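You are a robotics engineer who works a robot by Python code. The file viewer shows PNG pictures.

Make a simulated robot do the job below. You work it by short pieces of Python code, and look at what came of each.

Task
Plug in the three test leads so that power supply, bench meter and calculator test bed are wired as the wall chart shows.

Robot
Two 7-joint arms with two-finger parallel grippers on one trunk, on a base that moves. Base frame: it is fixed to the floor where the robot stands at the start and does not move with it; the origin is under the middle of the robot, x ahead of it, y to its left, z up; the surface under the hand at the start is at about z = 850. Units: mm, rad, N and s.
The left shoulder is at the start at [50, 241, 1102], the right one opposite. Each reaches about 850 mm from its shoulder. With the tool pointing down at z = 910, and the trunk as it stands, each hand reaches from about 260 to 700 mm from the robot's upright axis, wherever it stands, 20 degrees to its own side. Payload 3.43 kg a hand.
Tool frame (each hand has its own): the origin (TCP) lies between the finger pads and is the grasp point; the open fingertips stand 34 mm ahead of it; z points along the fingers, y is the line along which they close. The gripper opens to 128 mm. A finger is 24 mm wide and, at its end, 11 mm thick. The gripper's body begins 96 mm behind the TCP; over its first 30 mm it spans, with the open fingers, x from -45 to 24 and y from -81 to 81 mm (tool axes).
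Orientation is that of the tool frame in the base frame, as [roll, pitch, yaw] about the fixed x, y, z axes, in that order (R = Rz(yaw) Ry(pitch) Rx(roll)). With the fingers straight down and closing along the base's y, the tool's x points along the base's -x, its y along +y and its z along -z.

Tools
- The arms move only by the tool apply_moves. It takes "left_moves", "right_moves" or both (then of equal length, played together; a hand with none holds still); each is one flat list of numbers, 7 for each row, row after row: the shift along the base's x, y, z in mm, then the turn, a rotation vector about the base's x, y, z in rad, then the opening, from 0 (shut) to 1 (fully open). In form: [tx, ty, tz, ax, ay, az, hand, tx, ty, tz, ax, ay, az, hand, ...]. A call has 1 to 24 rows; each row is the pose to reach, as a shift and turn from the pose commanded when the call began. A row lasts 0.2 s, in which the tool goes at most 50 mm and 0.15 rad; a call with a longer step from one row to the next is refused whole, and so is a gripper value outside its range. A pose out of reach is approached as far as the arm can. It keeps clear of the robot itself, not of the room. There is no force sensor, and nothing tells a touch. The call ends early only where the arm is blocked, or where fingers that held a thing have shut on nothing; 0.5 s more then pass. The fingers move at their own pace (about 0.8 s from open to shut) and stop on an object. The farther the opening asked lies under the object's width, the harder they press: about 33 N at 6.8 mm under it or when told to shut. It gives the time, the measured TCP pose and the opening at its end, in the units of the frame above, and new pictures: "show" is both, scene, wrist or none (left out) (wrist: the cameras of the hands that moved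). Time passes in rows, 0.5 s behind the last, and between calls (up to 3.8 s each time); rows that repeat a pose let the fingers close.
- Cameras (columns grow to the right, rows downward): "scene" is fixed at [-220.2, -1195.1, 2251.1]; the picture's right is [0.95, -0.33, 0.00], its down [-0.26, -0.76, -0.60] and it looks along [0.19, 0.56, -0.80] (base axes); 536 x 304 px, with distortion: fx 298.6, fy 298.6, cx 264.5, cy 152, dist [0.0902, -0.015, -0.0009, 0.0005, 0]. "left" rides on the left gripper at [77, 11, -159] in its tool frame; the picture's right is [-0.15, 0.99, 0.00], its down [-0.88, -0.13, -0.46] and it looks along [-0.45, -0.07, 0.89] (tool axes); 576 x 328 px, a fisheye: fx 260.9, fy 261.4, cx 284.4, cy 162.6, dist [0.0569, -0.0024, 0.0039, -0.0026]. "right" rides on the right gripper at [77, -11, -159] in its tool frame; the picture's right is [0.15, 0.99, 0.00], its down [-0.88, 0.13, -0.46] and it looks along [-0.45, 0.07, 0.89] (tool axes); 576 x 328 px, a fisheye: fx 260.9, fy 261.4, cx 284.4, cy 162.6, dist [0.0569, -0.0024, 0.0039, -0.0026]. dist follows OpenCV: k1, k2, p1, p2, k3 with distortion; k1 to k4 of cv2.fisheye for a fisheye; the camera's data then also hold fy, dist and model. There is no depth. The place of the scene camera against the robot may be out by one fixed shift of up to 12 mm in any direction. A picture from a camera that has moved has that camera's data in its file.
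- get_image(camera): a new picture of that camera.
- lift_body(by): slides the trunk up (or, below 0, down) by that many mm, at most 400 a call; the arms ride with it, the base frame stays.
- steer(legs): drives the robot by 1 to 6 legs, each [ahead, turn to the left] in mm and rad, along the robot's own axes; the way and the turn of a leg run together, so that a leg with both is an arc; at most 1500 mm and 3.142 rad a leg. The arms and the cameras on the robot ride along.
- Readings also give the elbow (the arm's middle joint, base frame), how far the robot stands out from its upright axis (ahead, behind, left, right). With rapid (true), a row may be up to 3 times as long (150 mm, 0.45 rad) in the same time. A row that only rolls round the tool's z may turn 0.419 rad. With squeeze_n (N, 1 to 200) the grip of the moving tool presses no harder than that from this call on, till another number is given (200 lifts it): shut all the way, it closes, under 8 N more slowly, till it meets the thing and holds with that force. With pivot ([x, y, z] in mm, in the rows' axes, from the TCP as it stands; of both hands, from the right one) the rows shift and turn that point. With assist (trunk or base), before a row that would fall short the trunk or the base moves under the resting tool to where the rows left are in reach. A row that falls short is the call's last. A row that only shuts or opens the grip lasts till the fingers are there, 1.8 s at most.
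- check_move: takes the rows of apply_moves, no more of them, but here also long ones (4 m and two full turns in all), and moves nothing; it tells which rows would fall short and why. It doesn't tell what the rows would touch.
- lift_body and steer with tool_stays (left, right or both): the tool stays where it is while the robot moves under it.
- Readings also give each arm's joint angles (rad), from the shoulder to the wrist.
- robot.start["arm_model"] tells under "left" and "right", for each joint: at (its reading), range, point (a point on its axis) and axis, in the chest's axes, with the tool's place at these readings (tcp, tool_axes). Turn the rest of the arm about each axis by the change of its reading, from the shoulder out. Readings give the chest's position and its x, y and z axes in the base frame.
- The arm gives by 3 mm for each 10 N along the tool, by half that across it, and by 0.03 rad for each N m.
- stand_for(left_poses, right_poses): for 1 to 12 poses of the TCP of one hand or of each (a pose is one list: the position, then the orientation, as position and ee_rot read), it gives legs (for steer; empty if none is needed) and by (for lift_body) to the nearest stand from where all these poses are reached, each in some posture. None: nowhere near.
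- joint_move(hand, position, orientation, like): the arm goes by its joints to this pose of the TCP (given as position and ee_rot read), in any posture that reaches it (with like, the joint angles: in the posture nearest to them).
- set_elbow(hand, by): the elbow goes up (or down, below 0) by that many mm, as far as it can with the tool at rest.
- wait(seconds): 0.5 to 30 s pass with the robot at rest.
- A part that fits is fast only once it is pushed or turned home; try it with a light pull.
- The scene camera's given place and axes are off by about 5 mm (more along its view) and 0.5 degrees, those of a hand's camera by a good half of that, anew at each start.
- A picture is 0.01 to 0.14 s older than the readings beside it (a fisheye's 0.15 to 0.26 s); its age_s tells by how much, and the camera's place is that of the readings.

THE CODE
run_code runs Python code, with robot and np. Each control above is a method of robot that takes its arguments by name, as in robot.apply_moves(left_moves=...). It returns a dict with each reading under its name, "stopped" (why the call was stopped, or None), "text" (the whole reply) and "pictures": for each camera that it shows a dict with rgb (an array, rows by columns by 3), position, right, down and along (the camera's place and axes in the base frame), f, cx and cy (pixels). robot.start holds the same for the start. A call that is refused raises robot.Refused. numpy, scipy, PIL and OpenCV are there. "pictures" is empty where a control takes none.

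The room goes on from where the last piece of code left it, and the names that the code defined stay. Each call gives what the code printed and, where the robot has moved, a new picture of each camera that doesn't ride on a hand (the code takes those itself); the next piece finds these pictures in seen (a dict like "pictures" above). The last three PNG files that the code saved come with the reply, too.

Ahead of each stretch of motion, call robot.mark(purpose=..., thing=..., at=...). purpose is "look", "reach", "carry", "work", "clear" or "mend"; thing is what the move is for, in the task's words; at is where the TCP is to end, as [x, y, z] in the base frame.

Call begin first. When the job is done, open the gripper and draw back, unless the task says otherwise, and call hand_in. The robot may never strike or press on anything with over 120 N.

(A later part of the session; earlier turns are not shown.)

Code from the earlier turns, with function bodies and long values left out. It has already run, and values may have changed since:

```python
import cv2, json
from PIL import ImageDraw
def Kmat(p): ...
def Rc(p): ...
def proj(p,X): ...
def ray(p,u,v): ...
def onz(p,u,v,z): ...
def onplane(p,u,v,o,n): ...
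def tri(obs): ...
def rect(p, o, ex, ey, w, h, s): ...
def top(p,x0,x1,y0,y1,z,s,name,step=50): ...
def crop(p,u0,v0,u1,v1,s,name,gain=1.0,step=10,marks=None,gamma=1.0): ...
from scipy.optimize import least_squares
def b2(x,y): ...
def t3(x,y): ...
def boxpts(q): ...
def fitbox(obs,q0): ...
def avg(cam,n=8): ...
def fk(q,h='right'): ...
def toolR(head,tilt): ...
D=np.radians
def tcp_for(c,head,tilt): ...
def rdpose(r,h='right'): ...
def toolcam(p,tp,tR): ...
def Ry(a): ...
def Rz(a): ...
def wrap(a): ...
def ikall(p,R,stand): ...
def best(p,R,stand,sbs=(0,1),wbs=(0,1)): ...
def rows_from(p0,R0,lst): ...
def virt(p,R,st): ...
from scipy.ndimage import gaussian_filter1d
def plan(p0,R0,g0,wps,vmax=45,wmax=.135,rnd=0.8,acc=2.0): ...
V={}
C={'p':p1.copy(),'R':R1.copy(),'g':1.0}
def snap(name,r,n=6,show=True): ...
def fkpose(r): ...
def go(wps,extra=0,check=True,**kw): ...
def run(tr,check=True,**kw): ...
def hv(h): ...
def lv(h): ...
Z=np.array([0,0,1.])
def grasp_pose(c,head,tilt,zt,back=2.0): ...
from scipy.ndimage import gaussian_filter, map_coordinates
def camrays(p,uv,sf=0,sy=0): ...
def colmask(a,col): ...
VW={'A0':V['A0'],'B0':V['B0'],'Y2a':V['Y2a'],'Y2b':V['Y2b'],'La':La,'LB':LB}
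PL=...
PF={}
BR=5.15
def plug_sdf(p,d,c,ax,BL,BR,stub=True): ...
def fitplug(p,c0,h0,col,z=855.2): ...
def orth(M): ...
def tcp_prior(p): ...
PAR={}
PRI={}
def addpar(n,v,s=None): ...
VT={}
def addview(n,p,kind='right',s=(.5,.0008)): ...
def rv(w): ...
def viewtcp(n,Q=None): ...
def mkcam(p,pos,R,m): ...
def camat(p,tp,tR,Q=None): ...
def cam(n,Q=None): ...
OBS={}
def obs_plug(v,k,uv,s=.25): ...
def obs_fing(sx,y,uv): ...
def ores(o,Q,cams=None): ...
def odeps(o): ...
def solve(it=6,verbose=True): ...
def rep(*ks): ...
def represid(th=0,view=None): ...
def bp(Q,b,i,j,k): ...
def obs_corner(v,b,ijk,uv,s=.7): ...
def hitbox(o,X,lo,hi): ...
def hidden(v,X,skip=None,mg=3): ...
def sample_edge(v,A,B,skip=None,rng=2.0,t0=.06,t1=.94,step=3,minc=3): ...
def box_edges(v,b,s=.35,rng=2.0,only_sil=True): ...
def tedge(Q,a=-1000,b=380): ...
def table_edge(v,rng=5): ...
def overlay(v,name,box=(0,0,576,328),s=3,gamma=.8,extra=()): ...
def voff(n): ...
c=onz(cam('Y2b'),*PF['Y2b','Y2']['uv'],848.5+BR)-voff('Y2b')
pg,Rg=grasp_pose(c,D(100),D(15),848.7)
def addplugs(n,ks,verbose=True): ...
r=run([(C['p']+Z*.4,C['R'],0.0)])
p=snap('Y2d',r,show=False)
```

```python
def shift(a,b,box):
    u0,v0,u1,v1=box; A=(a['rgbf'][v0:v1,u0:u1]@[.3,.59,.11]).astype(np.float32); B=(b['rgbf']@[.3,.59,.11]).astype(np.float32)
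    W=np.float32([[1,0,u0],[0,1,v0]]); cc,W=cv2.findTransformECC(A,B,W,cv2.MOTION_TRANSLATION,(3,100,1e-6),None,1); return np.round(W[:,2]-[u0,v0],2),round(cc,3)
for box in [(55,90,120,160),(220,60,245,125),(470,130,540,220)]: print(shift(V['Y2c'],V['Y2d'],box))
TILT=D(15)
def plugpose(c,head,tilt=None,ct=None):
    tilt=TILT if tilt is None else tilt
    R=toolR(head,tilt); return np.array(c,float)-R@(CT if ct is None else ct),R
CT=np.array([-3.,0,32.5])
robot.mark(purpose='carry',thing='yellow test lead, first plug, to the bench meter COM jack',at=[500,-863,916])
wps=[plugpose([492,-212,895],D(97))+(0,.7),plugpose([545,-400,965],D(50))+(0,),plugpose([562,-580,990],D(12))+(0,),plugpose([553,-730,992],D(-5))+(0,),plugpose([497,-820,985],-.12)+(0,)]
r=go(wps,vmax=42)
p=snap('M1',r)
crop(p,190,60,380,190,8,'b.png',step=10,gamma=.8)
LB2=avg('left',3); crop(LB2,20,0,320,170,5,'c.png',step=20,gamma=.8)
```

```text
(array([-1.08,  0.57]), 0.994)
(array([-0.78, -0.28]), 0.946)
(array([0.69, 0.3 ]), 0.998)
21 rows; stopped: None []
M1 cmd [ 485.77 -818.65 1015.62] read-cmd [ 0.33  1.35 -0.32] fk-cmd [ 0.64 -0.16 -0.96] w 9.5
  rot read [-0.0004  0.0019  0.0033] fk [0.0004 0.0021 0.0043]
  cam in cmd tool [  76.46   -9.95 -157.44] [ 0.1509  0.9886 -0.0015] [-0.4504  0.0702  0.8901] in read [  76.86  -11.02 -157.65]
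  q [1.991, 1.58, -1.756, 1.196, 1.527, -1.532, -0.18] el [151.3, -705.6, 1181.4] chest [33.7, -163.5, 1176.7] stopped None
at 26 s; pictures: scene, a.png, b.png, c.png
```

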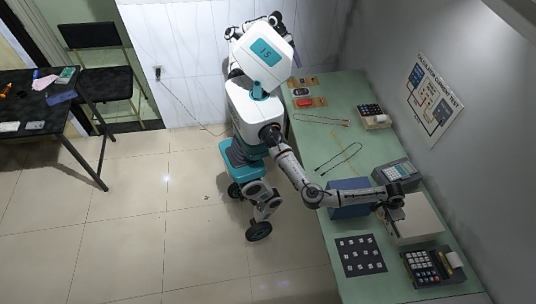

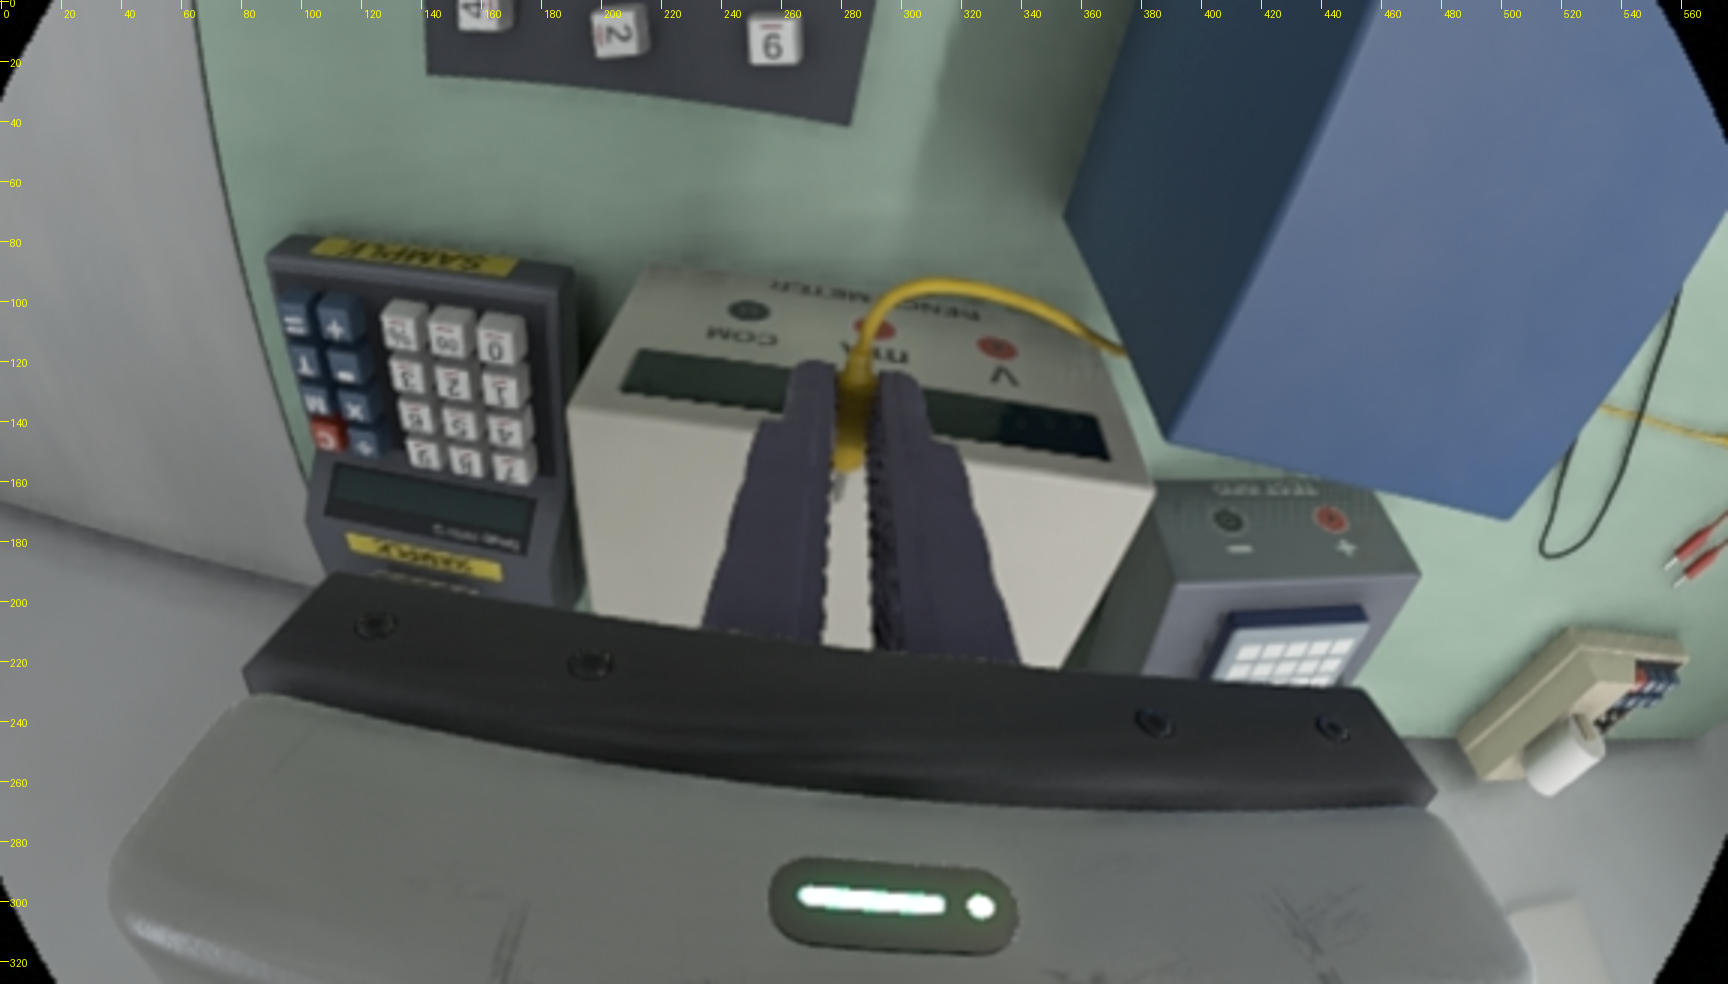

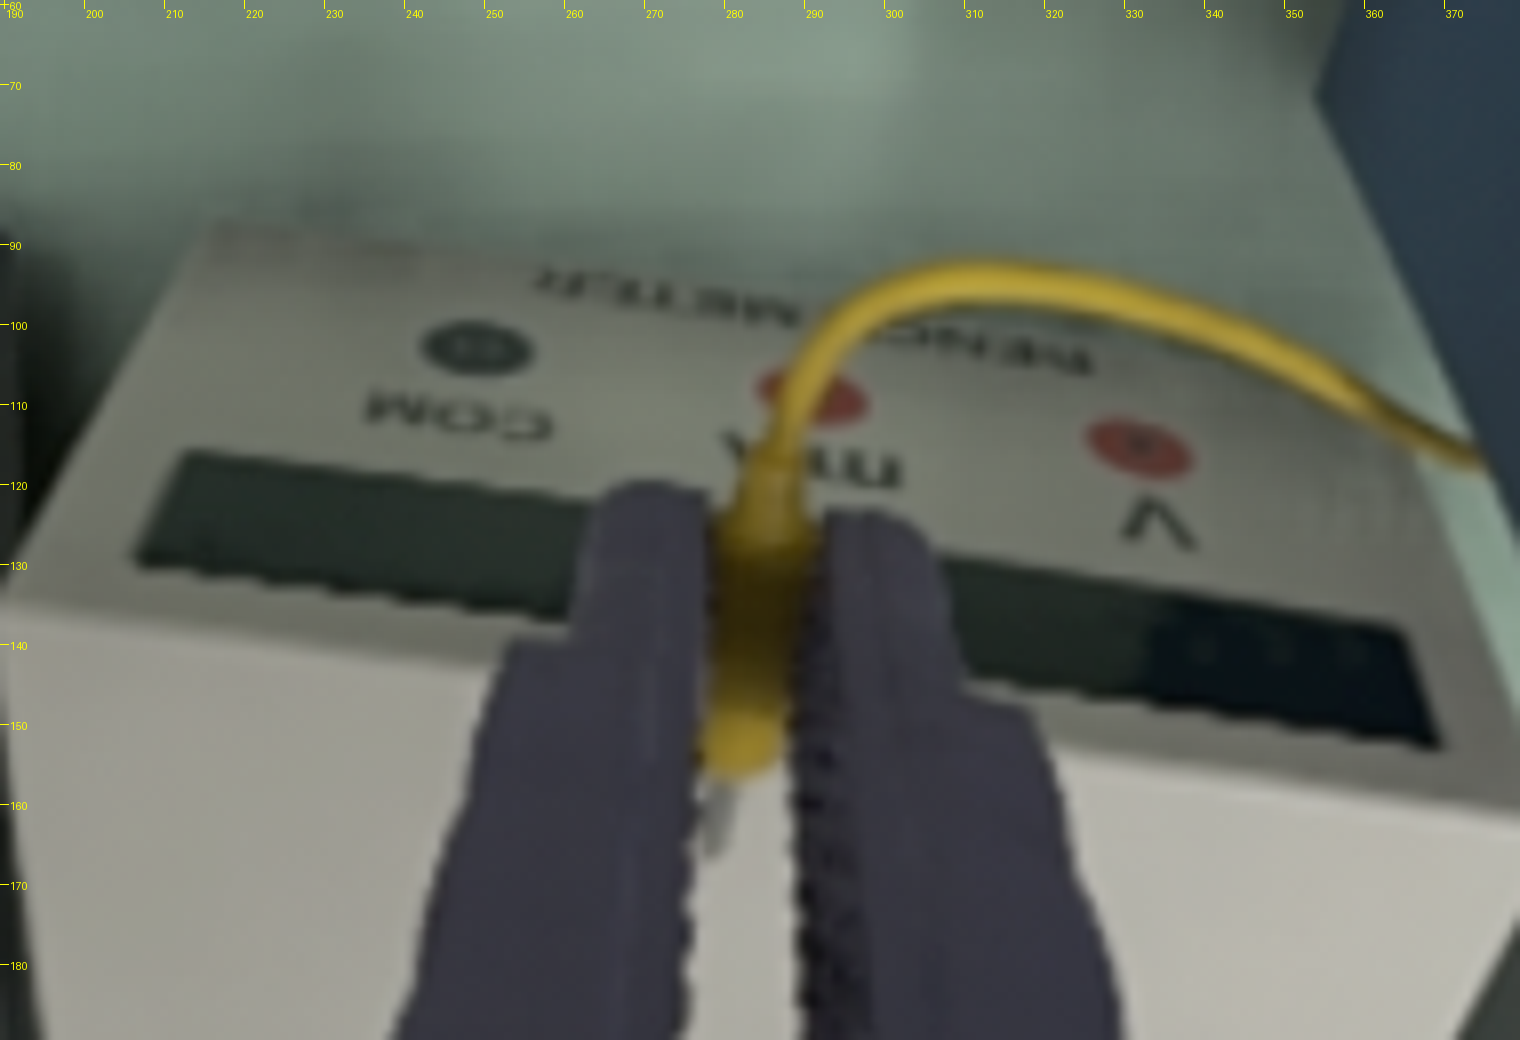

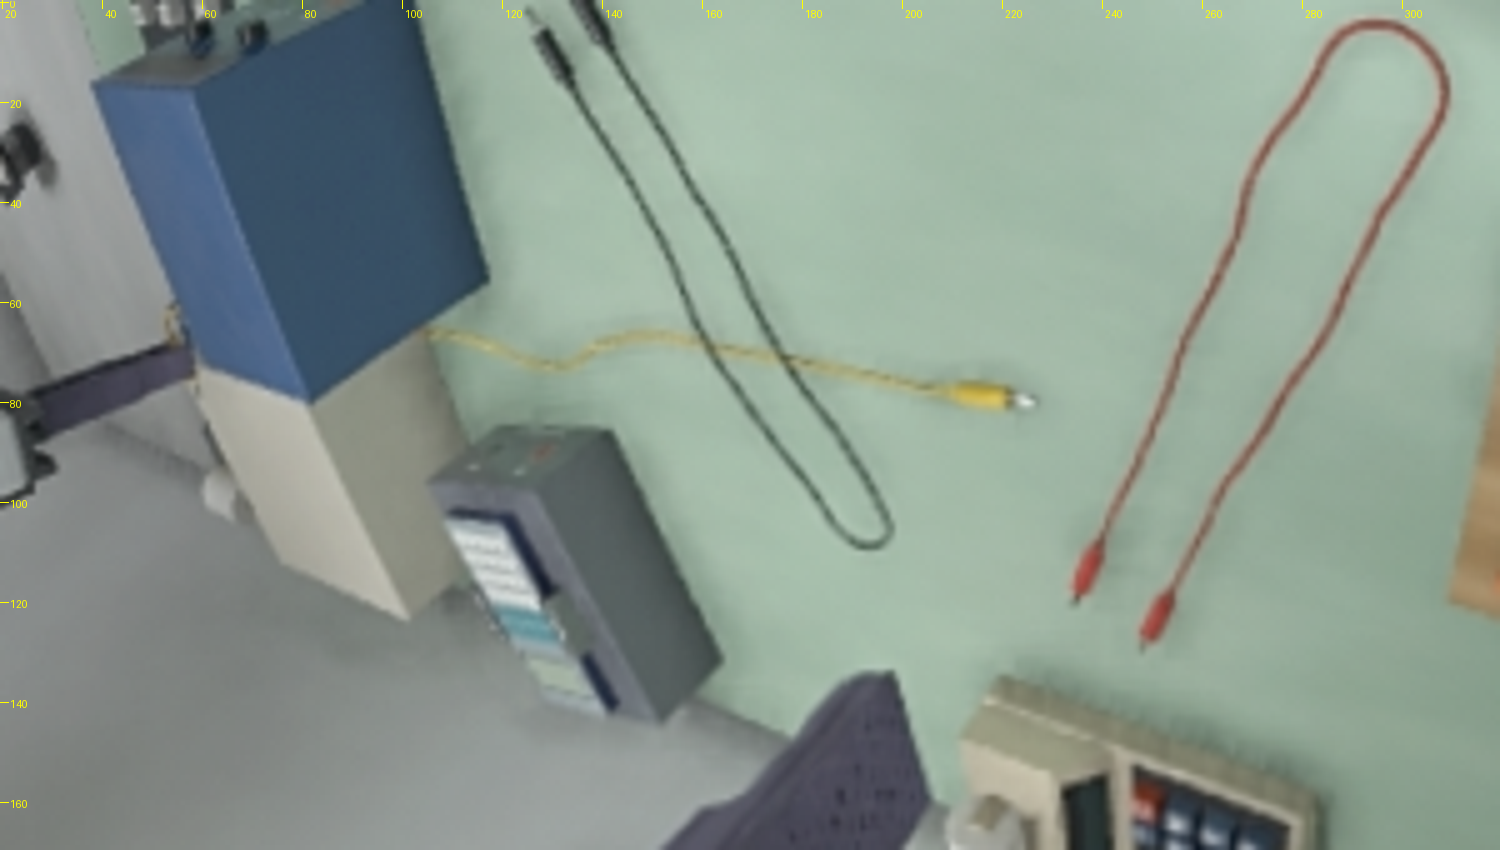

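```python
p2=avg('right',8)
for box in [(100,90,180,160),(235,95,262,118),(400,160,460,200),(240,3,290,45)]: print(shift(V['M1'],p2,box))
print(V['M1']['allpos'],p2['allpos'][[0,-1]],p2['age_s'],V['M1']['age_s'],V['M1']['sd'],p2['sd'])
for k in V: print(k,V[k]['sd'],V[k]['allpos'][0],V[k]['allpos'][-1])
crop(p2,232,92,268,116,28,'a.png',step=2,gamma=.8)
crop(p2,315,103,351,127,28,'b.png',step=2,gamma=.8)
crop(p2,395,158,460,190,20,'c.png',step=5,gamma=.8)
```

```text
(array([-0.05, -0.11]), 0.999)
(array([-0.09, -0.12]), 0.999)
(array([-0.04, -0.05]), 0.999)
(array([-0.08, -0.15]), 0.999)
[[ 370.6 -815.  1147.9]
 [ 370.7 -814.9 1147.9]
 [ 370.8 -814.8 1147.9]
 [ 370.8 -814.8 1147.9]
 [ 370.8 -814.8 1147.9]
 [ 370.8 -814.8 1147.9]] [[ 370.8 -814.8 1147.9]
 [ 370.8 -814.8 1147.9]] 0.208 0.208 2.2959724537142985 2.9413134350050947
B0 3.472237554193086 [ 373.7 -567.4 1347.2] [ 373.7 -567.4 1347.2]
A0 2.220474261643911 [ 300.7 -434.6 1271.7] [ 300.7 -434.6 1271.7]
Y2a 1.2048811703607494 [ 516.9 -342.3 1147.8] [ 516.9 -342.3 1147.8]
Y2b 1.7447829176479197 [ 521.7 -328.1 1046.2] [ 521.7 -328.1 1046.2]
Y2c 2.5759171978867985 [ 520.2 -319.3 1019.7] [ 520.2 -319.3 1019.7]
Y2d 1.6059470564009692 [ 519.9 -319.3 1019.7] [ 519.9 -319.3 1019.7]
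M1 2.2959724537142985 [ 370.6 -815.  1147.9] [ 370.8 -814.8 1147.9]
at 26 s; pictures: a.png, b.png, c.png
```

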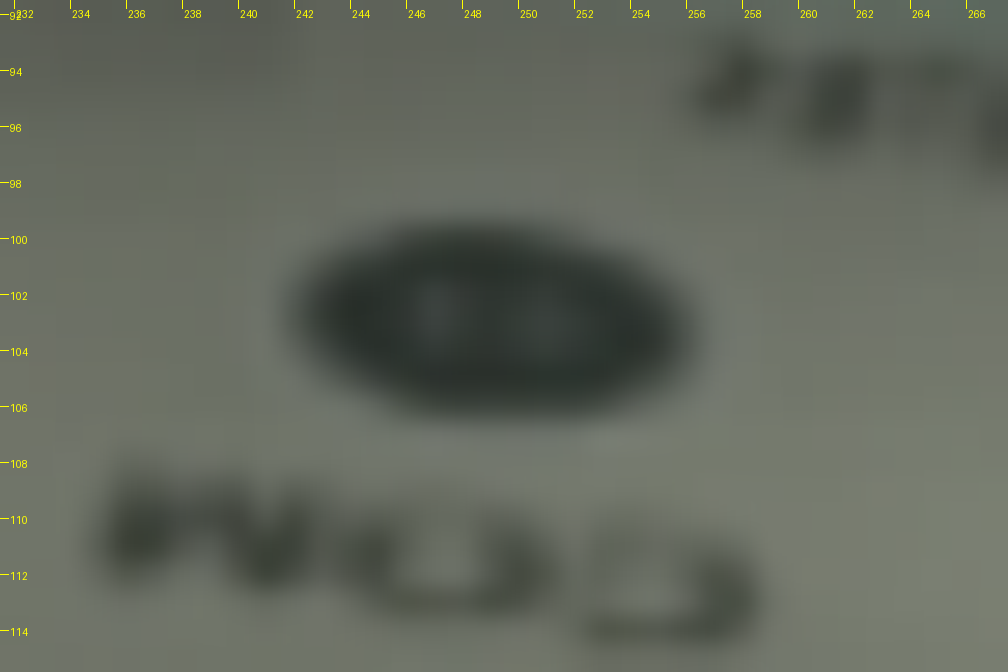

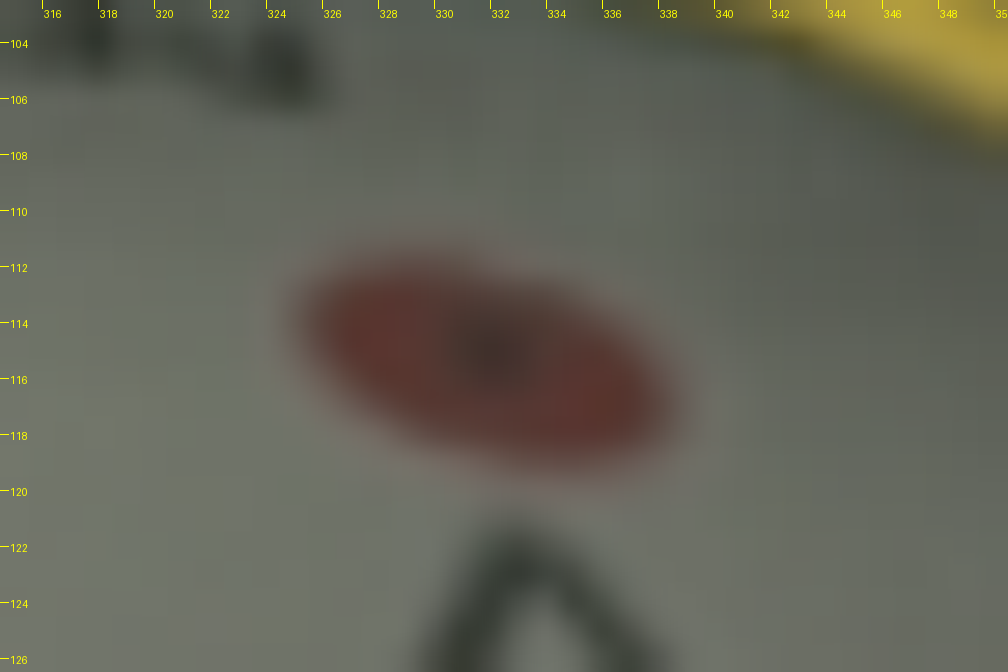

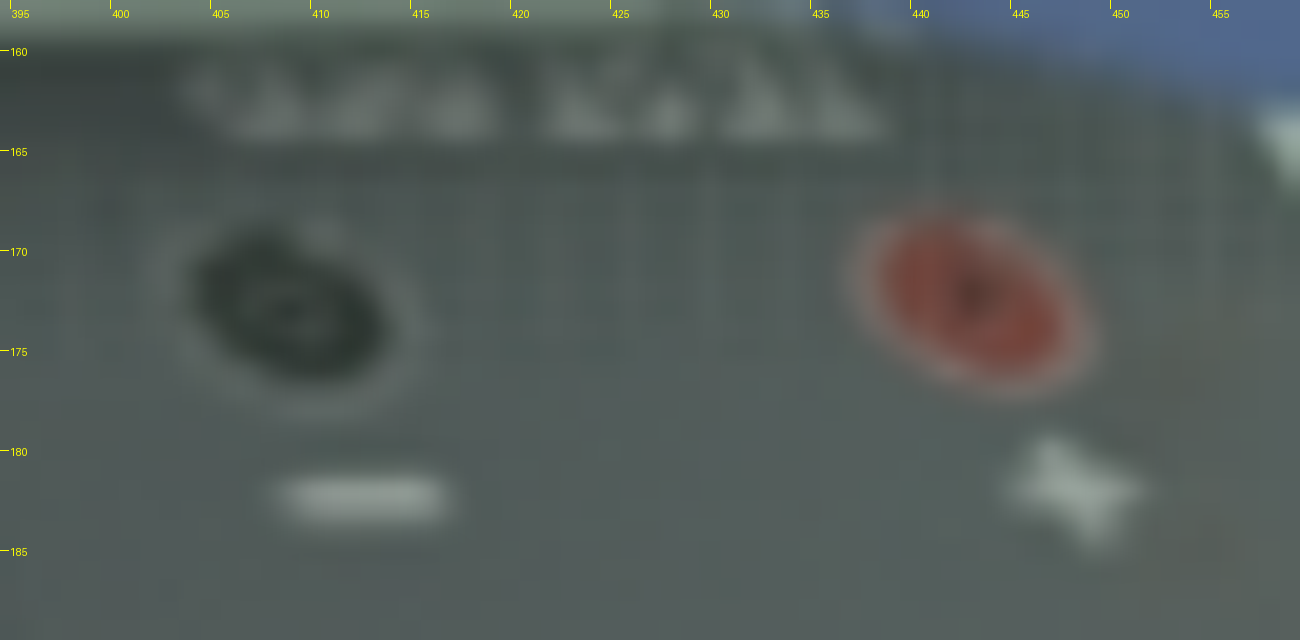

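```python
p2['r']=V['M1']['r']; p2['cmd']=V['M1']['cmd']; V['M1']=p2
PRI['vY2b'][1][:3]=[.7,1.2,3]; PRI['vY2c'][1][:3]=[.7,.7,3]; PRI['vY2a'][1][:3]=[.8,1,1]
addview('Y2d',V['Y2d']); addplugs('Y2d',['R1','R2']); obs_plug('Y2d','Y2',PF['Y2c','Y2']['uv']+[-.1,1.0],.4)
addview('M1',V['M1'])
JB={'COM':('MT',-1),'mA':('MT',0),'Vj':('MT',1),'B+':('TB',.5),'B-':('TB',-.5),'P+':('PS',1),'GND':('PS',0),'P-':('PS',-1)}
addpar('jMT',[0,50,34,.5],[5,5,10,.5]); addpar('jTB',[0,64,34,.5],[5,10,10,.5]); addpar('jPS',[0,42,34,.5],[5,10,10,.5])
def jack(k,Q=None):
    Q=Q or PAR; b,i=JB[k]; x,y,a=Q[b][:3]; o,s,h,t=Q['j'+b]
    return np.array([x,y,Q['zt'][0]+h])+lv(a)*(o+s*i)-hv(a)*t
def fitring(v,k,uv0=None,rad=None,maskf=None,verbose=True,ch=None):
    c=cam(v); b=JB[k][0]; a=PAR[b][2]; X0=jack(k)
    if uv0 is not None: X0=onplane(c,*uv0,X0,hv(a))
    e=proj(c,[X0+lv(a)*i+Z*j for i in(-16,16) for j in (-16,16)]); u0,v0=np.maximum(np.floor(e.min(0)).astype(int)-2,0); u1,v1=np.ceil(e.max(0)).astype(int)+3
    img=VW[v].get('rgbf',VW[v]['rgb'])[v0:v1,u0:u1].astype(float); v1=v0+img.shape[0]; u1=u0+img.shape[1]
    if ch is None: ch='c' if k in('B+','P+','GND') else 'l'
    m=img@[.3,.59,.11] if ch=='l' else img@([0,1,-1] if k=='GND' else [1,-.5,-.5])
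    ss=3; uu,vv=np.meshgrid(u0-.5+(np.arange((u1-u0)*ss)+.5)/ss,v0-.5+(np.arange((v1-v0)*ss)+.5)/ss)
    d=camrays(c,np.stack([uu,vv],-1))@Rc(c); X=c['position']+d*(((X0-c['position'])@hv(a))/(d@hv(a)))[...,None]
    py=(X-X0)@lv(a); pz=(X-X0)[...,2]; Xc=X[1::ss,1::ss]
    ok=~hidden(v,Xc.reshape(-1,3),b,mg=.5).reshape(m.shape); ok&=~(gaussian_filter((((img[...,0]+img[...,1])/2-img[...,2]>25)&(img[...,1]>.7*img[...,0]))*1.,1)>.15)
    if maskf is not None: ok&=maskf(uu[1::ss,1::ss],vv[1::ss,1::ss])
    bl=.5 if ch=='l' else 1.1
    def disc(q,R):
        rr=np.hypot(py-q[0],pz-q[1]); return gaussian_filter(np.clip(.5+(R-rr)/.8,0,1),bl*ss)[1::ss,1::ss]
    q=np.array([0,0,rad or 8.3])
    for it in range(2):
        W=(np.hypot(py-q[0],pz-q[1])[1::ss,1::ss]<12.5)&ok
        def f(q):
            R=rad or q[2]; cols=[disc(q,R)[W],disc(q,3)[W],np.ones(W.sum())]+([disc(q,R+1.7)[W]] if b!='MT' and ch=='l' else [])
            A=np.stack(cols,1); co=np.linalg.lstsq(A,m[W],rcond=None)[0]; return np.append((A@co-m[W])/m[W].std(),(q[2]-8.3)*.1)
        J=lambda q:np.stack([(f(q+e)-f(q-e))/.1 for e in np.eye(3)*.05],1)
        rs=least_squares(f,q,J,loss='soft_l1',f_scale=.3,max_nfev=20); q=rs.x
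    Xr=X0+lv(a)*q[0]+Z*q[1]; uv=proj(c,Xr)
    if verbose: print(v,k,'uv',np.round(uv,2),'X',np.round(Xr,2),'R',round(q[2],2),'rms',round(np.sqrt(np.mean(rs.fun**2)),2),'n',W.sum())
    return uv
def obs_jack(v,k,uv,s=.2): b=JB[k][0]; OBS[v,k]=(v,[b,'j'+b,'zt'],'pt',lambda Q:jack(k,Q)[None],np.array([uv]),s)
for v,k,uv in [('M1','COM',(249,103)),('M1','Vj',(332,115.5)),('M1','mA',(291,109)),('M1','B-',(409,173)),('M1','B+',(443,172.5)),('B0','COM',t3(368,263)),('B0','mA',t3(431,284)),('B0','B+',t3(761,484)),('B0','B-',t3(673,470))]:
    obs_jack(v,k,fitring(v,k,uv),.2 if v=='M1' and k!='mA' else .3)
obs_jack('A0','COM',t3(185,428),.7)
solve(3)
for it in range(2):
    print([box_edges('M1',b) for b in ['PS','MT','TB']])
    for k in [k for k in OBS if k[1]=='MT' and len(k)==4 and k[2][2]==0 and k[3][2]==0]: OBS.pop(k)
    solve(3)
rep(); represid(.5); print({k:np.round(jack(k),2) for k in JB}); print({k:np.round(voff(k),2) for k in VT if 'cmd' in VW[k]})
overlay('M1','a.png')
```

```text
Y2d R1 [ 683.73 -127.33  852.88] -28.6 [ 78.56 140.64] 0.24
Y2d R2 [ 661.64 -166.39  852.88] -28.5 [ 89.74 114.26] 0.23
M1 COM uv [249.06 102.93] X [ 523.52 -863.48  879.94] R 8.32 rms 0.14 n 178
M1 Vj uv [331.99 115.35] X [ 535.61 -763.58  880.01] R 8.21 rms 0.17 n 163
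M1 mA uv [291.09 108.8 ] X [ 529.58 -813.41  879.87] R 8.41 rms 0.19 n 85
M1 B- uv [408.94 172.94] X [ 625.26 -631.34  880.06] R 8.01 rms 0.3 n 136
M1 B+ uv [443.21 172.55] X [ 621.24 -571.61  880.35] R 8.82 rms 0.11 n 108
B0 COM uv [122.24  87.22] X [ 523.38 -864.6   880.75] R 8.54 rms 0.16 n 37
B0 mA uv [143.35  93.98] X [ 529.43 -814.66  880.8 ] R 8.06 rms 0.18 n 39
B0 B+ uv [253.   160.93] X [ 621.32 -572.79  881.37] R 9.19 rms 0.07 n 53
B0 B- uv [224.08 156.33] X [ 625.34 -632.44  881.1 ] R 7.64 rms 0.27 n 56
[3, 3, 3]
[4, 3, 3]
right [-1.284, 1.569, -3.341, 0.626, 1.491, -1.487, 0.863, 0.87] +- [0.86, 0.34, 0.74, 1.83, 1.5, 1.23, 2.06, 1.31]
left [4.426, 2.156, 3.19, 2.703, -1.816, 1.29, 2.355, 0.623] +- [1.86, 1.89, 2.18, 2.78, 3.12, 1.9, 3.06, 1.38]
scene [-0.848, 3.037, 6.963, -4.476, 1.141, 12.754, 0.19, 0.101] +- [6.04, 6.13, 6.01, 4.12, 4.02, 3.01, 3.67, 1.45]
vA0 [-0.301, -0.661, -0.089, -0.412, 0.059, 0.463] +- [0.59, 0.57, 0.75, 1.09, 1.12, 0.88]
vB0 [0.01, -0.021, -0.223, -0.066, 0.083, -0.061] +- [0.41, 0.4, 0.42, 0.73, 0.75, 0.66]
vY2a [-0.953, 2.707, 2.101, 0.386, -0.01, 0.098] +- [0.41, 0.53, 0.74, 0.79, 0.78, 0.76]
vY2b [0.137, -0.934, 2.233, 0.025, -0.221, 0.223] +- [0.36, 0.48, 0.61, 0.8, 0.78, 0.76]
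vLa [0.559, -0.629, 0.128, 0.006, 0.326, 0.352] +- [1.07, 1.04, 1.22, 1.11, 1.1, 1.09]
vLB [0.212, 0.579, -0.483, 0.038, -0.255, -0.225] +- [0.89, 0.89, 0.91, 0.95, 0.94, 0.94]
vS [-0.002, 0.002, -0.014, -0.02, 0.005, 0.057] +- [0.5, 0.5, 0.5, 0.8, 0.8, 0.8]
zt [848.422] +- [0.99]
fing [11.499, 0.7, 33.918] +- [0.14, 0.61, 0.39]
edge [357.954, -0.163] +- [1.08, 0.0]
Y1 [528.936, -190.481] +- [0.43, 0.83]
Y2 [486.611, -197.522] +- [0.37, 0.76]
R1 [681.746, -130.133] +- [0.81, 1.07]
R2 [660.252, -168.637] +- [0.72, 0.96]
K1 [373.398, -452.149] +- [0.57, 0.55]
K2 [355.691, -411.262] +- [0.58, 0.57]
PS [305.892, -637.412, -0.166, 137.961, 197.577, 148.613, 0.348] +- [0.7, 0.46, 0.0, 0.39, 0.55, 0.78, 0.87]
MT [528.935, -812.877, -0.123, 199.117, 197.722, 108.46, 2.29] +- [0.96, 0.54, 0.0, 0.88, 1.17, 0.98, 1.41]
TB [622.755, -601.582, 0.062, 138.964, 194.256, 73.447, 1.089] +- [0.8, 0.55, 0.0, 0.51, 1.68, 0.92, 0.9]
vY2c [0.056, -0.438, 0.948, -0.271, 0.239, -1.037] +- [0.37, 0.45, 0.62, 1.96, 1.75, 1.51]
vY2d [0.302, -0.352, -0.608, -0.087, 0.128, 0.008] +- [0.35, 0.39, 0.43, 0.8, 0.78, 0.76]
vM1 [-0.099, 0.12, 0.378, 0.329, 0.159, -0.155] +- [0.44, 0.45, 0.44, 0.76, 0.76, 0.74]
jMT [-0.136, 50.085, 33.225, 0.647] +- [0.25, 0.27, 1.16, 0.4]
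jTB [0.222, 59.952, 33.599, 0.827] +- [0.4, 0.47, 0.9, 0.4]
jPS [0.0, 42.0, 34.0, 0.5] +- [5.0, 10.0, 10.0, 0.5]
('Y2a', 'R1') [-0.51  0.05]
('fing', 1, -16.3) [0.66 0.74]
('A0', 'PS', (0, 1, 1)) [0.73 0.93]
('A0', 'PS', (0, -1, 1)) [-0.55 -0.33]
('A0', 'PS', (0, 1, 0)) [ 0.8  -0.49]
('La', 'PS', (0, 1, 0)) [ 0.33 -0.95]
('La', 'PS', (0, 1, 1)) [-0.27 -0.78]
('La', 'PS', (1, 1, 1)) [0.76 0.09]
('La', 'PS', (1, 1, 0)) [ 0.22 -0.71]
('B0', 'PS', (1, 1, 1)) [-0.18  0.79]
('B0', 'PS', (1, -1, 1)) [-0.66  1.08]
('S', 'MT', (1, -1, 1)) [1.   0.27]
('S', 'MT', (0, -1, 0)) [-0.96  0.14]
('S', 'MT', (1, -1, 0)) [-0.59  0.26]
('B0', 'MT', (1, -1, 1)) [0.51 0.16]
('S', 'TB', (1, 1, 1)) [-0.79 -0.05]
('S', 'TB', (0, -1, 0)) [-0.52 -0.03]
('B0', 'TB', (0, 1, 1)) [-0.68  0.98]
('LB', 'TB', (1, 1, 0)) [-0.24 -0.53]
('S', 'MT', (0, 1, 0), (0, 1, 1)) [-1.42 -1.42 -1.42]
{'COM': array([ 522.12, -862.64,  881.65]), 'mA': array([ 528.28, -812.93,  881.65]), 'Vj': array([ 534.43, -763.23,  881.65]), 'B+': array([ 620.05, -571.49,  882.02]), 'B-': array([ 623.78, -631.33,  882.02]), 'P+': array([ 312.32, -595.9 ,  882.42]), 'GND': array([ 305.4 , -637.33,  882.42]), 'P-': array([ 298.48, -678.76,  882.42])}
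{'Y2a': array([-0.34,  2.56,  2.08]), 'Y2b': array([ 0.31, -1.5 ,  2.11]), 'Y2c': array([ 0.21, -0.36,  2.31]), 'Y2d': array([-0.05, -0.32,  0.83]), 'M1': array([0.22, 0.78, 0.12])}
at 26 s; pictures: a.png
```

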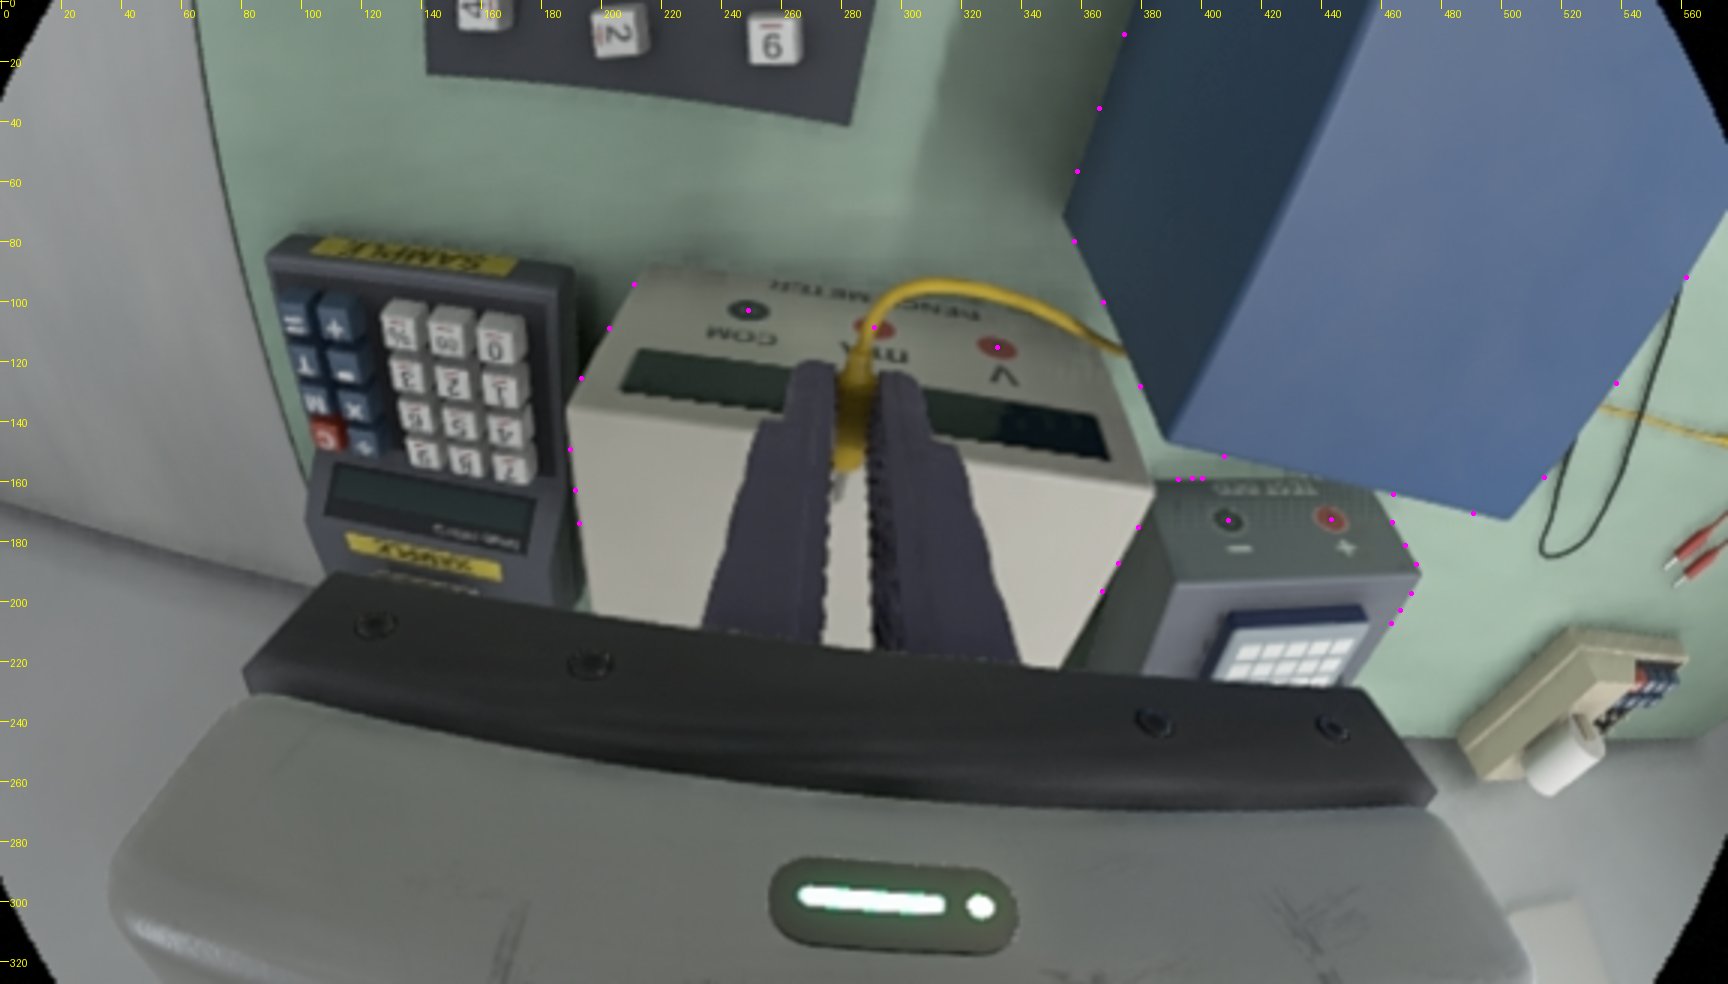

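```python
PRI['jMT'][1][1]=.12; PRI['jTB'][0][1]=60; PRI['jTB'][1][1]=.15; PRI['vY2a'][1][:]=[3,3,3,3,3,3]
solve(3); rep('right','zt','jMT','jTB','MT','vY2a','vY2d')
tp,tR=viewtcp('Y2d'); CT=tR.T@(np.append(PAR['Y2'],PAR['zt'][0]+BR)-tp); AX=np.array([-np.cos(TILT),0,np.sin(TILT)]); print('CT',CT,AX, tR.T@hv(D(100)))
ct=cam('tool'); print([np.round(proj(ct,CT+AX*s),2) for s in (25,26,27,28)])
CT[1]=0
def settle(name,r,show=True,n=6):
    r2=robot.wait(seconds=.5); r2['stopped']=r['stopped']; return snap(name,r2,n,show)
def atjack(k,gap,dy=0,dz=0):
    a=PAR[JB[k][0]][2]; return plugpose(jack(k)-hv(a)*(27+gap)+lv(a)*dy+Z*dz,a)
print(jack('COM'))
r=go([atjack('COM',16,8,60)+(0,),atjack('COM',12,0,8)+(0,),atjack('COM',6)+(0,.5)],vmax=30)
p=settle('M2',r)
crop(p,255,125,310,195,16,'b.png',step=5,gamma=.7)
```

```text
right [-1.382, 1.52, -3.353, -0.668, 1.033, -1.725, 0.418, 0.497] +- [0.86, 0.34, 0.74, 1.86, 1.49, 1.22, 2.05, 1.31]
zt [848.047] +- [0.99]
jMT [-0.157, 50.017, 33.639, 0.695] +- [0.25, 0.11, 0.97, 0.39]
jTB [0.233, 59.998, 33.77, 0.84] +- [0.4, 0.14, 0.89, 0.4]
MT [528.444, -812.806, -0.123, 199.052, 197.979, 108.727, 2.3] +- [0.88, 0.53, 0.0, 0.77, 1.18, 0.95, 1.41]
vY2a [-1.432, 2.996, 3.57, 1.062, -0.361, -0.905] +- [0.66, 0.79, 1.17, 2.93, 2.73, 2.06]
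vY2d [0.15, -0.047, -0.259, -0.023, 0.025, 0.111] +- [0.37, 0.4, 0.45, 0.8, 0.78, 0.76]
CT [-2.3305757   0.2153491  34.79847902] [-0.96592583  0.          0.25881905] [-0.96635193 -0.00198144  0.25721589]
[array([278.93, 161.64]), array([278.78, 162.49]), array([278.64, 163.33]), array([278.49, 164.17])]
[ 521.57799303 -862.5128317   881.68641079]
7 rows; stopped: None []
M2 cmd [ 477.66 -857.06  914.7 ] read-cmd [ 0.04  0.46 -0.3 ] fk-cmd [ 0.06 -0.7   0.43] w 9.5
  rot read [ 0.0028  0.0025 -0.0005] fk [ 0.0011  0.0017 -0.0032]
  cam in cmd tool [  78.82   -9.92 -157.99] [ 0.1445  0.9895 -0.0014] [-0.4483  0.0667  0.8914] in read [  79.16  -10.11 -158.07]
  q [1.78, 1.567, -1.906, 1.038, 1.721, -1.216, -0.332] el [155.6, -703.5, 1172.4] chest [33.7, -163.4, 1176.7] stopped None
at 28 s; pictures: scene, a.png, b.png
```

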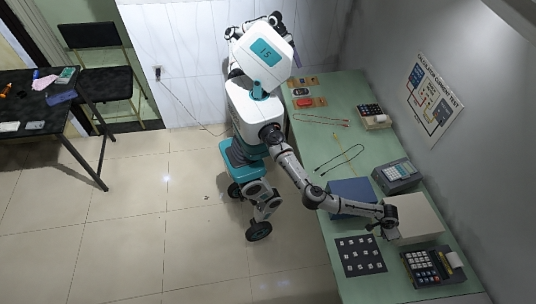

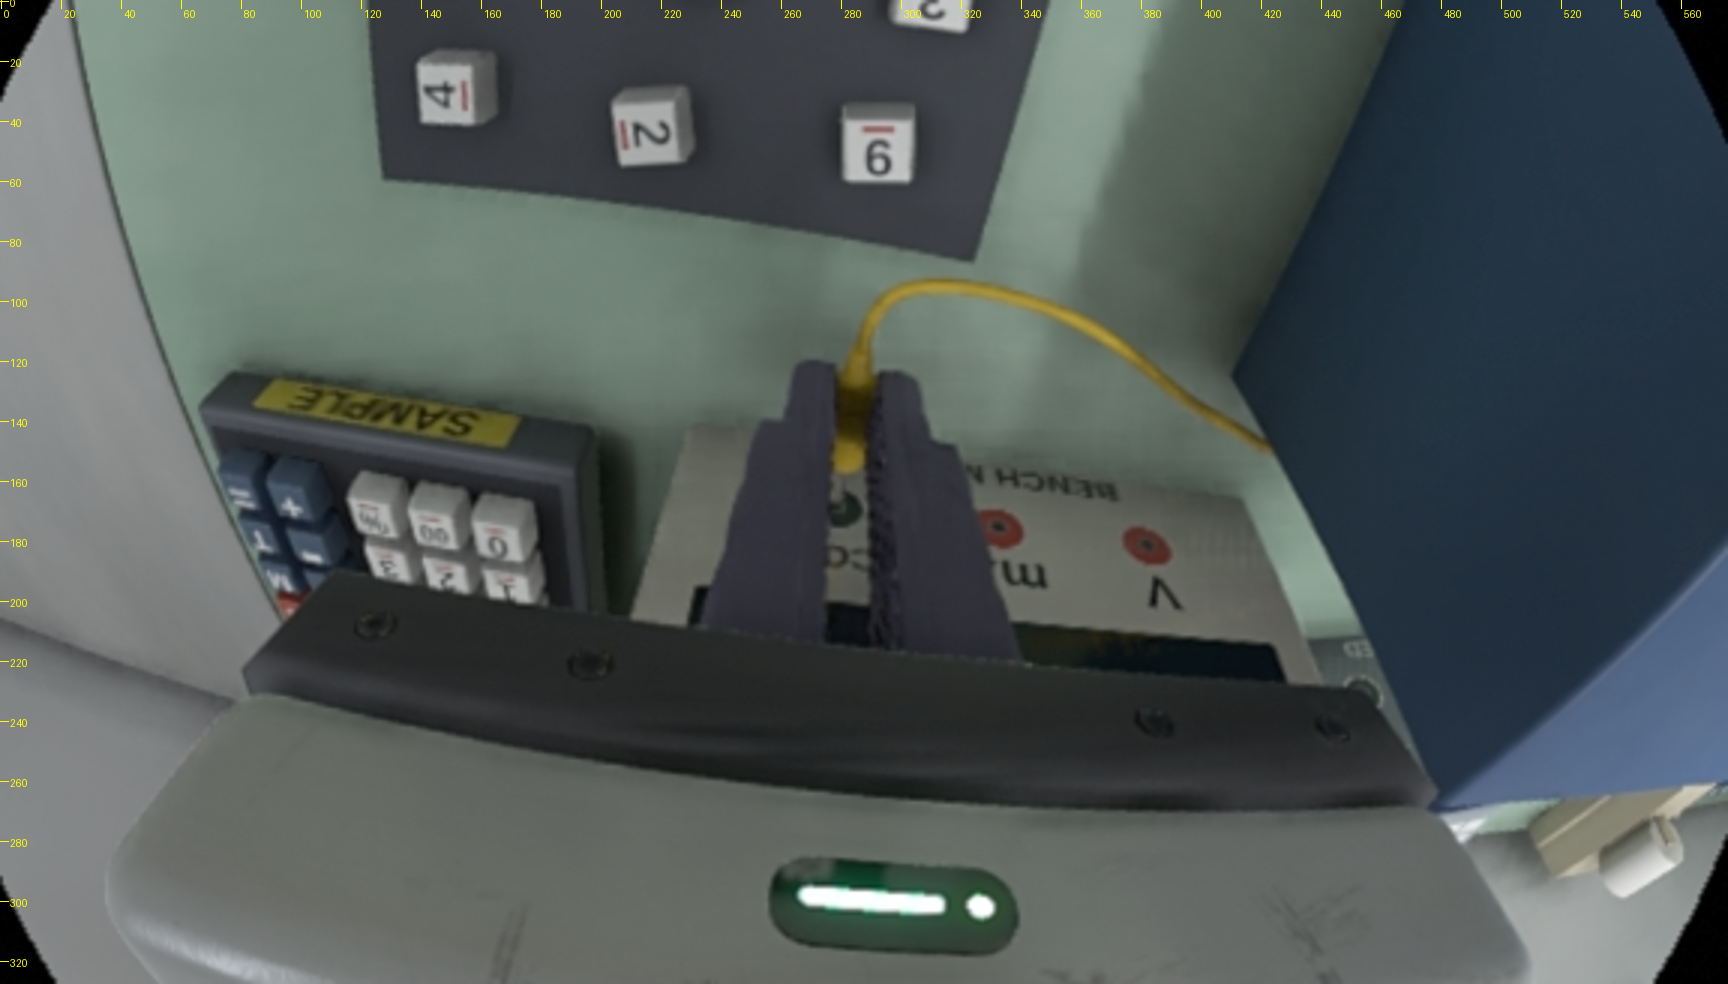

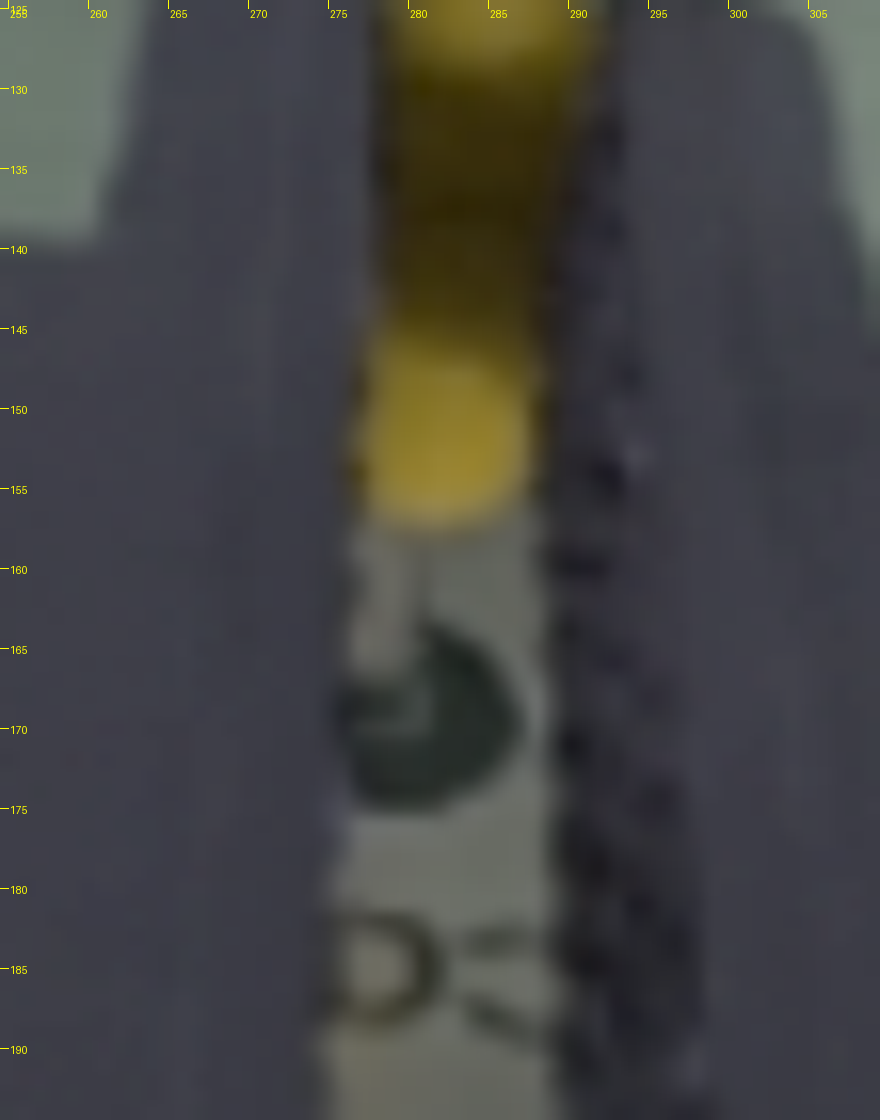

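```python
addview('M2',V['M2'],s=(.6,.001))
def slitmask(u,v): return (u>277.3-(v-165)*.05)&(u<287.9)&~((u<282)&(v<168.5))&(v>159)
_hidden=hidden
def fitslit(v,k,rad=8.3,**kw):
    global hidden
    hidden=lambda v,X,skip=None,mg=3:np.zeros(len(X),bool)
    try: return fitring(v,k,rad=rad,maskf=slitmask,**kw)
    finally: hidden=_hidden
obs_jack('M2','Vj',fitring('M2','Vj'),.15); obs_jack('M2','mA',fitring('M2','mA',rad=8.25),.25); obs_jack('M2','COM',fitslit('M2','COM'),.2)
solve(2)
# mat as a flat box
tmp=[onz(cam('M2'),*t3(383,179),850),onz(cam('M2'),*t3(975,263),850)]; print(tmp)
addpar('MAT',[tmp[0][0],tmp[0][1],tmp[1][0],tmp[1][1],2.],[9,9,9,9,1.5])
def matedge(i):
    def f(Q):
        m=Q['MAT']; z=Q['zt'][0]+m[4]; a=np.array([m[0],m[1],z]); b=np.array([m[2],m[3],z]); n=np.cross(Z,b-a)
        return [(a,b),(a,a+n),(b,b+n)][i]
    return f
def mat_edges(v):
    for i in range(3):
        uv=sample_edge(v,*matedge(i)(PAR))
        if uv is not None: OBS[v,'MAT',i]=(v,['MAT','zt'],'ln',matedge(i),uv,.3)
for it in range(2):
    for v in ['M1','M2','B0','A0']: mat_edges(v)
    print([box_edges('M2',b) for b in ['PS','MT']])
    solve(2)
rep('right','zt','jMT','jTB','MT','MAT','vM1','vM2'); represid(.2,'M2')
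def offs(n,k):
    tp,tR=viewtcp(n); a=PAR[JB[k][0]][2]; e=jack(k)-(tp+tR@(CT+AX*27))
    print(n,k,'jack',np.round(jack(k),2),'gap,dy,dz',np.round([e@hv(a),e@lv(a),e[2]],2),'voff',np.round(voff(n),2)); return np.array([e@hv(a),e@lv(a),e[2]])
def inhand(n,k):
    tp,tR=viewtcp(n); return tR.T@(np.append(PAR[k],PAR['zt'][0]+BR)-tp)
CT=inhand('Y2d','Y2'); print(CT); e=offs('M2','COM')
tp,tR=viewtcp('M2'); a=PAR['MT'][2]; th=np.linspace(0,2*np.pi,40)
def circ(c,a,R): return np.array([c+lv(a)*R*np.cos(t)+Z*R*np.sin(t) for t in th])
overlay('M2','a.png',(265,140,345,190),18,.7,[circ(jack('COM'),a,8.3),circ(jack('COM'),a,2.2),circ(jack('mA'),a,8.3),circ(jack('mA'),a,2.2),circ(tp+tR@(CT+AX*13),a,BR),circ(tp+tR@(CT+AX*27),a,2)])
crop(V['M2'],368,168,398,194,30,'b.png',step=2,gamma=.7)
```

```text
M2 Vj uv [381.86 181.37] X [ 533.91 -763.08  881.22] R 8.35 rms 0.19 n 335
M2 mA uv [331.11 176.56] X [ 527.63 -813.74  883.06] R 8.3 rms 0.57 n 18
M2 COM uv [277.93 168.56] X [ 521.65 -861.96  881.33] R 8.3 rms 0.16 n 148
[array([ 427.76515135, -996.74649155,  850.        ]), array([ 456.53227489, -825.00152197,  850.        ])]
[3, 2]
[3, 2]
right [-1.462, 1.368, -3.304, -0.51, 0.418, -1.869, 0.137, 0.536] +- [0.79, 0.31, 0.7, 1.62, 1.35, 1.14, 1.7, 1.27]
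zt [847.993] +- [0.91]
jMT [0.124, 49.998, 33.443, 0.984] +- [0.2, 0.1, 0.71, 0.34]
jTB [0.241, 60.001, 33.794, 0.845] +- [0.4, 0.14, 0.84, 0.4]
MT [528.875, -812.953, -0.124, 198.746, 197.722, 108.775, 2.28] +- [0.77, 0.42, 0.0, 0.58, 1.15, 0.77, 1.41]
MAT [428.29, -997.492, 457.193, -825.071, 1.226] +- [0.88, 0.75, 0.75, 0.42, 0.83]
vM1 [-0.082, 0.139, 0.055, 0.373, 0.13, -0.364] +- [0.35, 0.35, 0.36, 0.72, 0.74, 0.67]
vM2 [-0.202, -0.128, 0.321, 0.349, -0.027, 0.167] +- [0.41, 0.39, 0.41, 0.85, 0.96, 0.84]
('M2', 'mA') [ 0.97 -1.18]
('M2', 'COM') [-0.25 -0.03]
('M2', 'MT', (0, 1, 0), (0, 1, 1)) [0.34 0.28 0.22]
[-2.45327298  0.19781454 34.91800662]
M2 COM jack [ 521.71 -862.32  881.44] gap,dy,dz [ 6.68 -0.02 -0.39] voff [-0.6   0.13  0.35]
at 28 s; pictures: a.png, b.png
```

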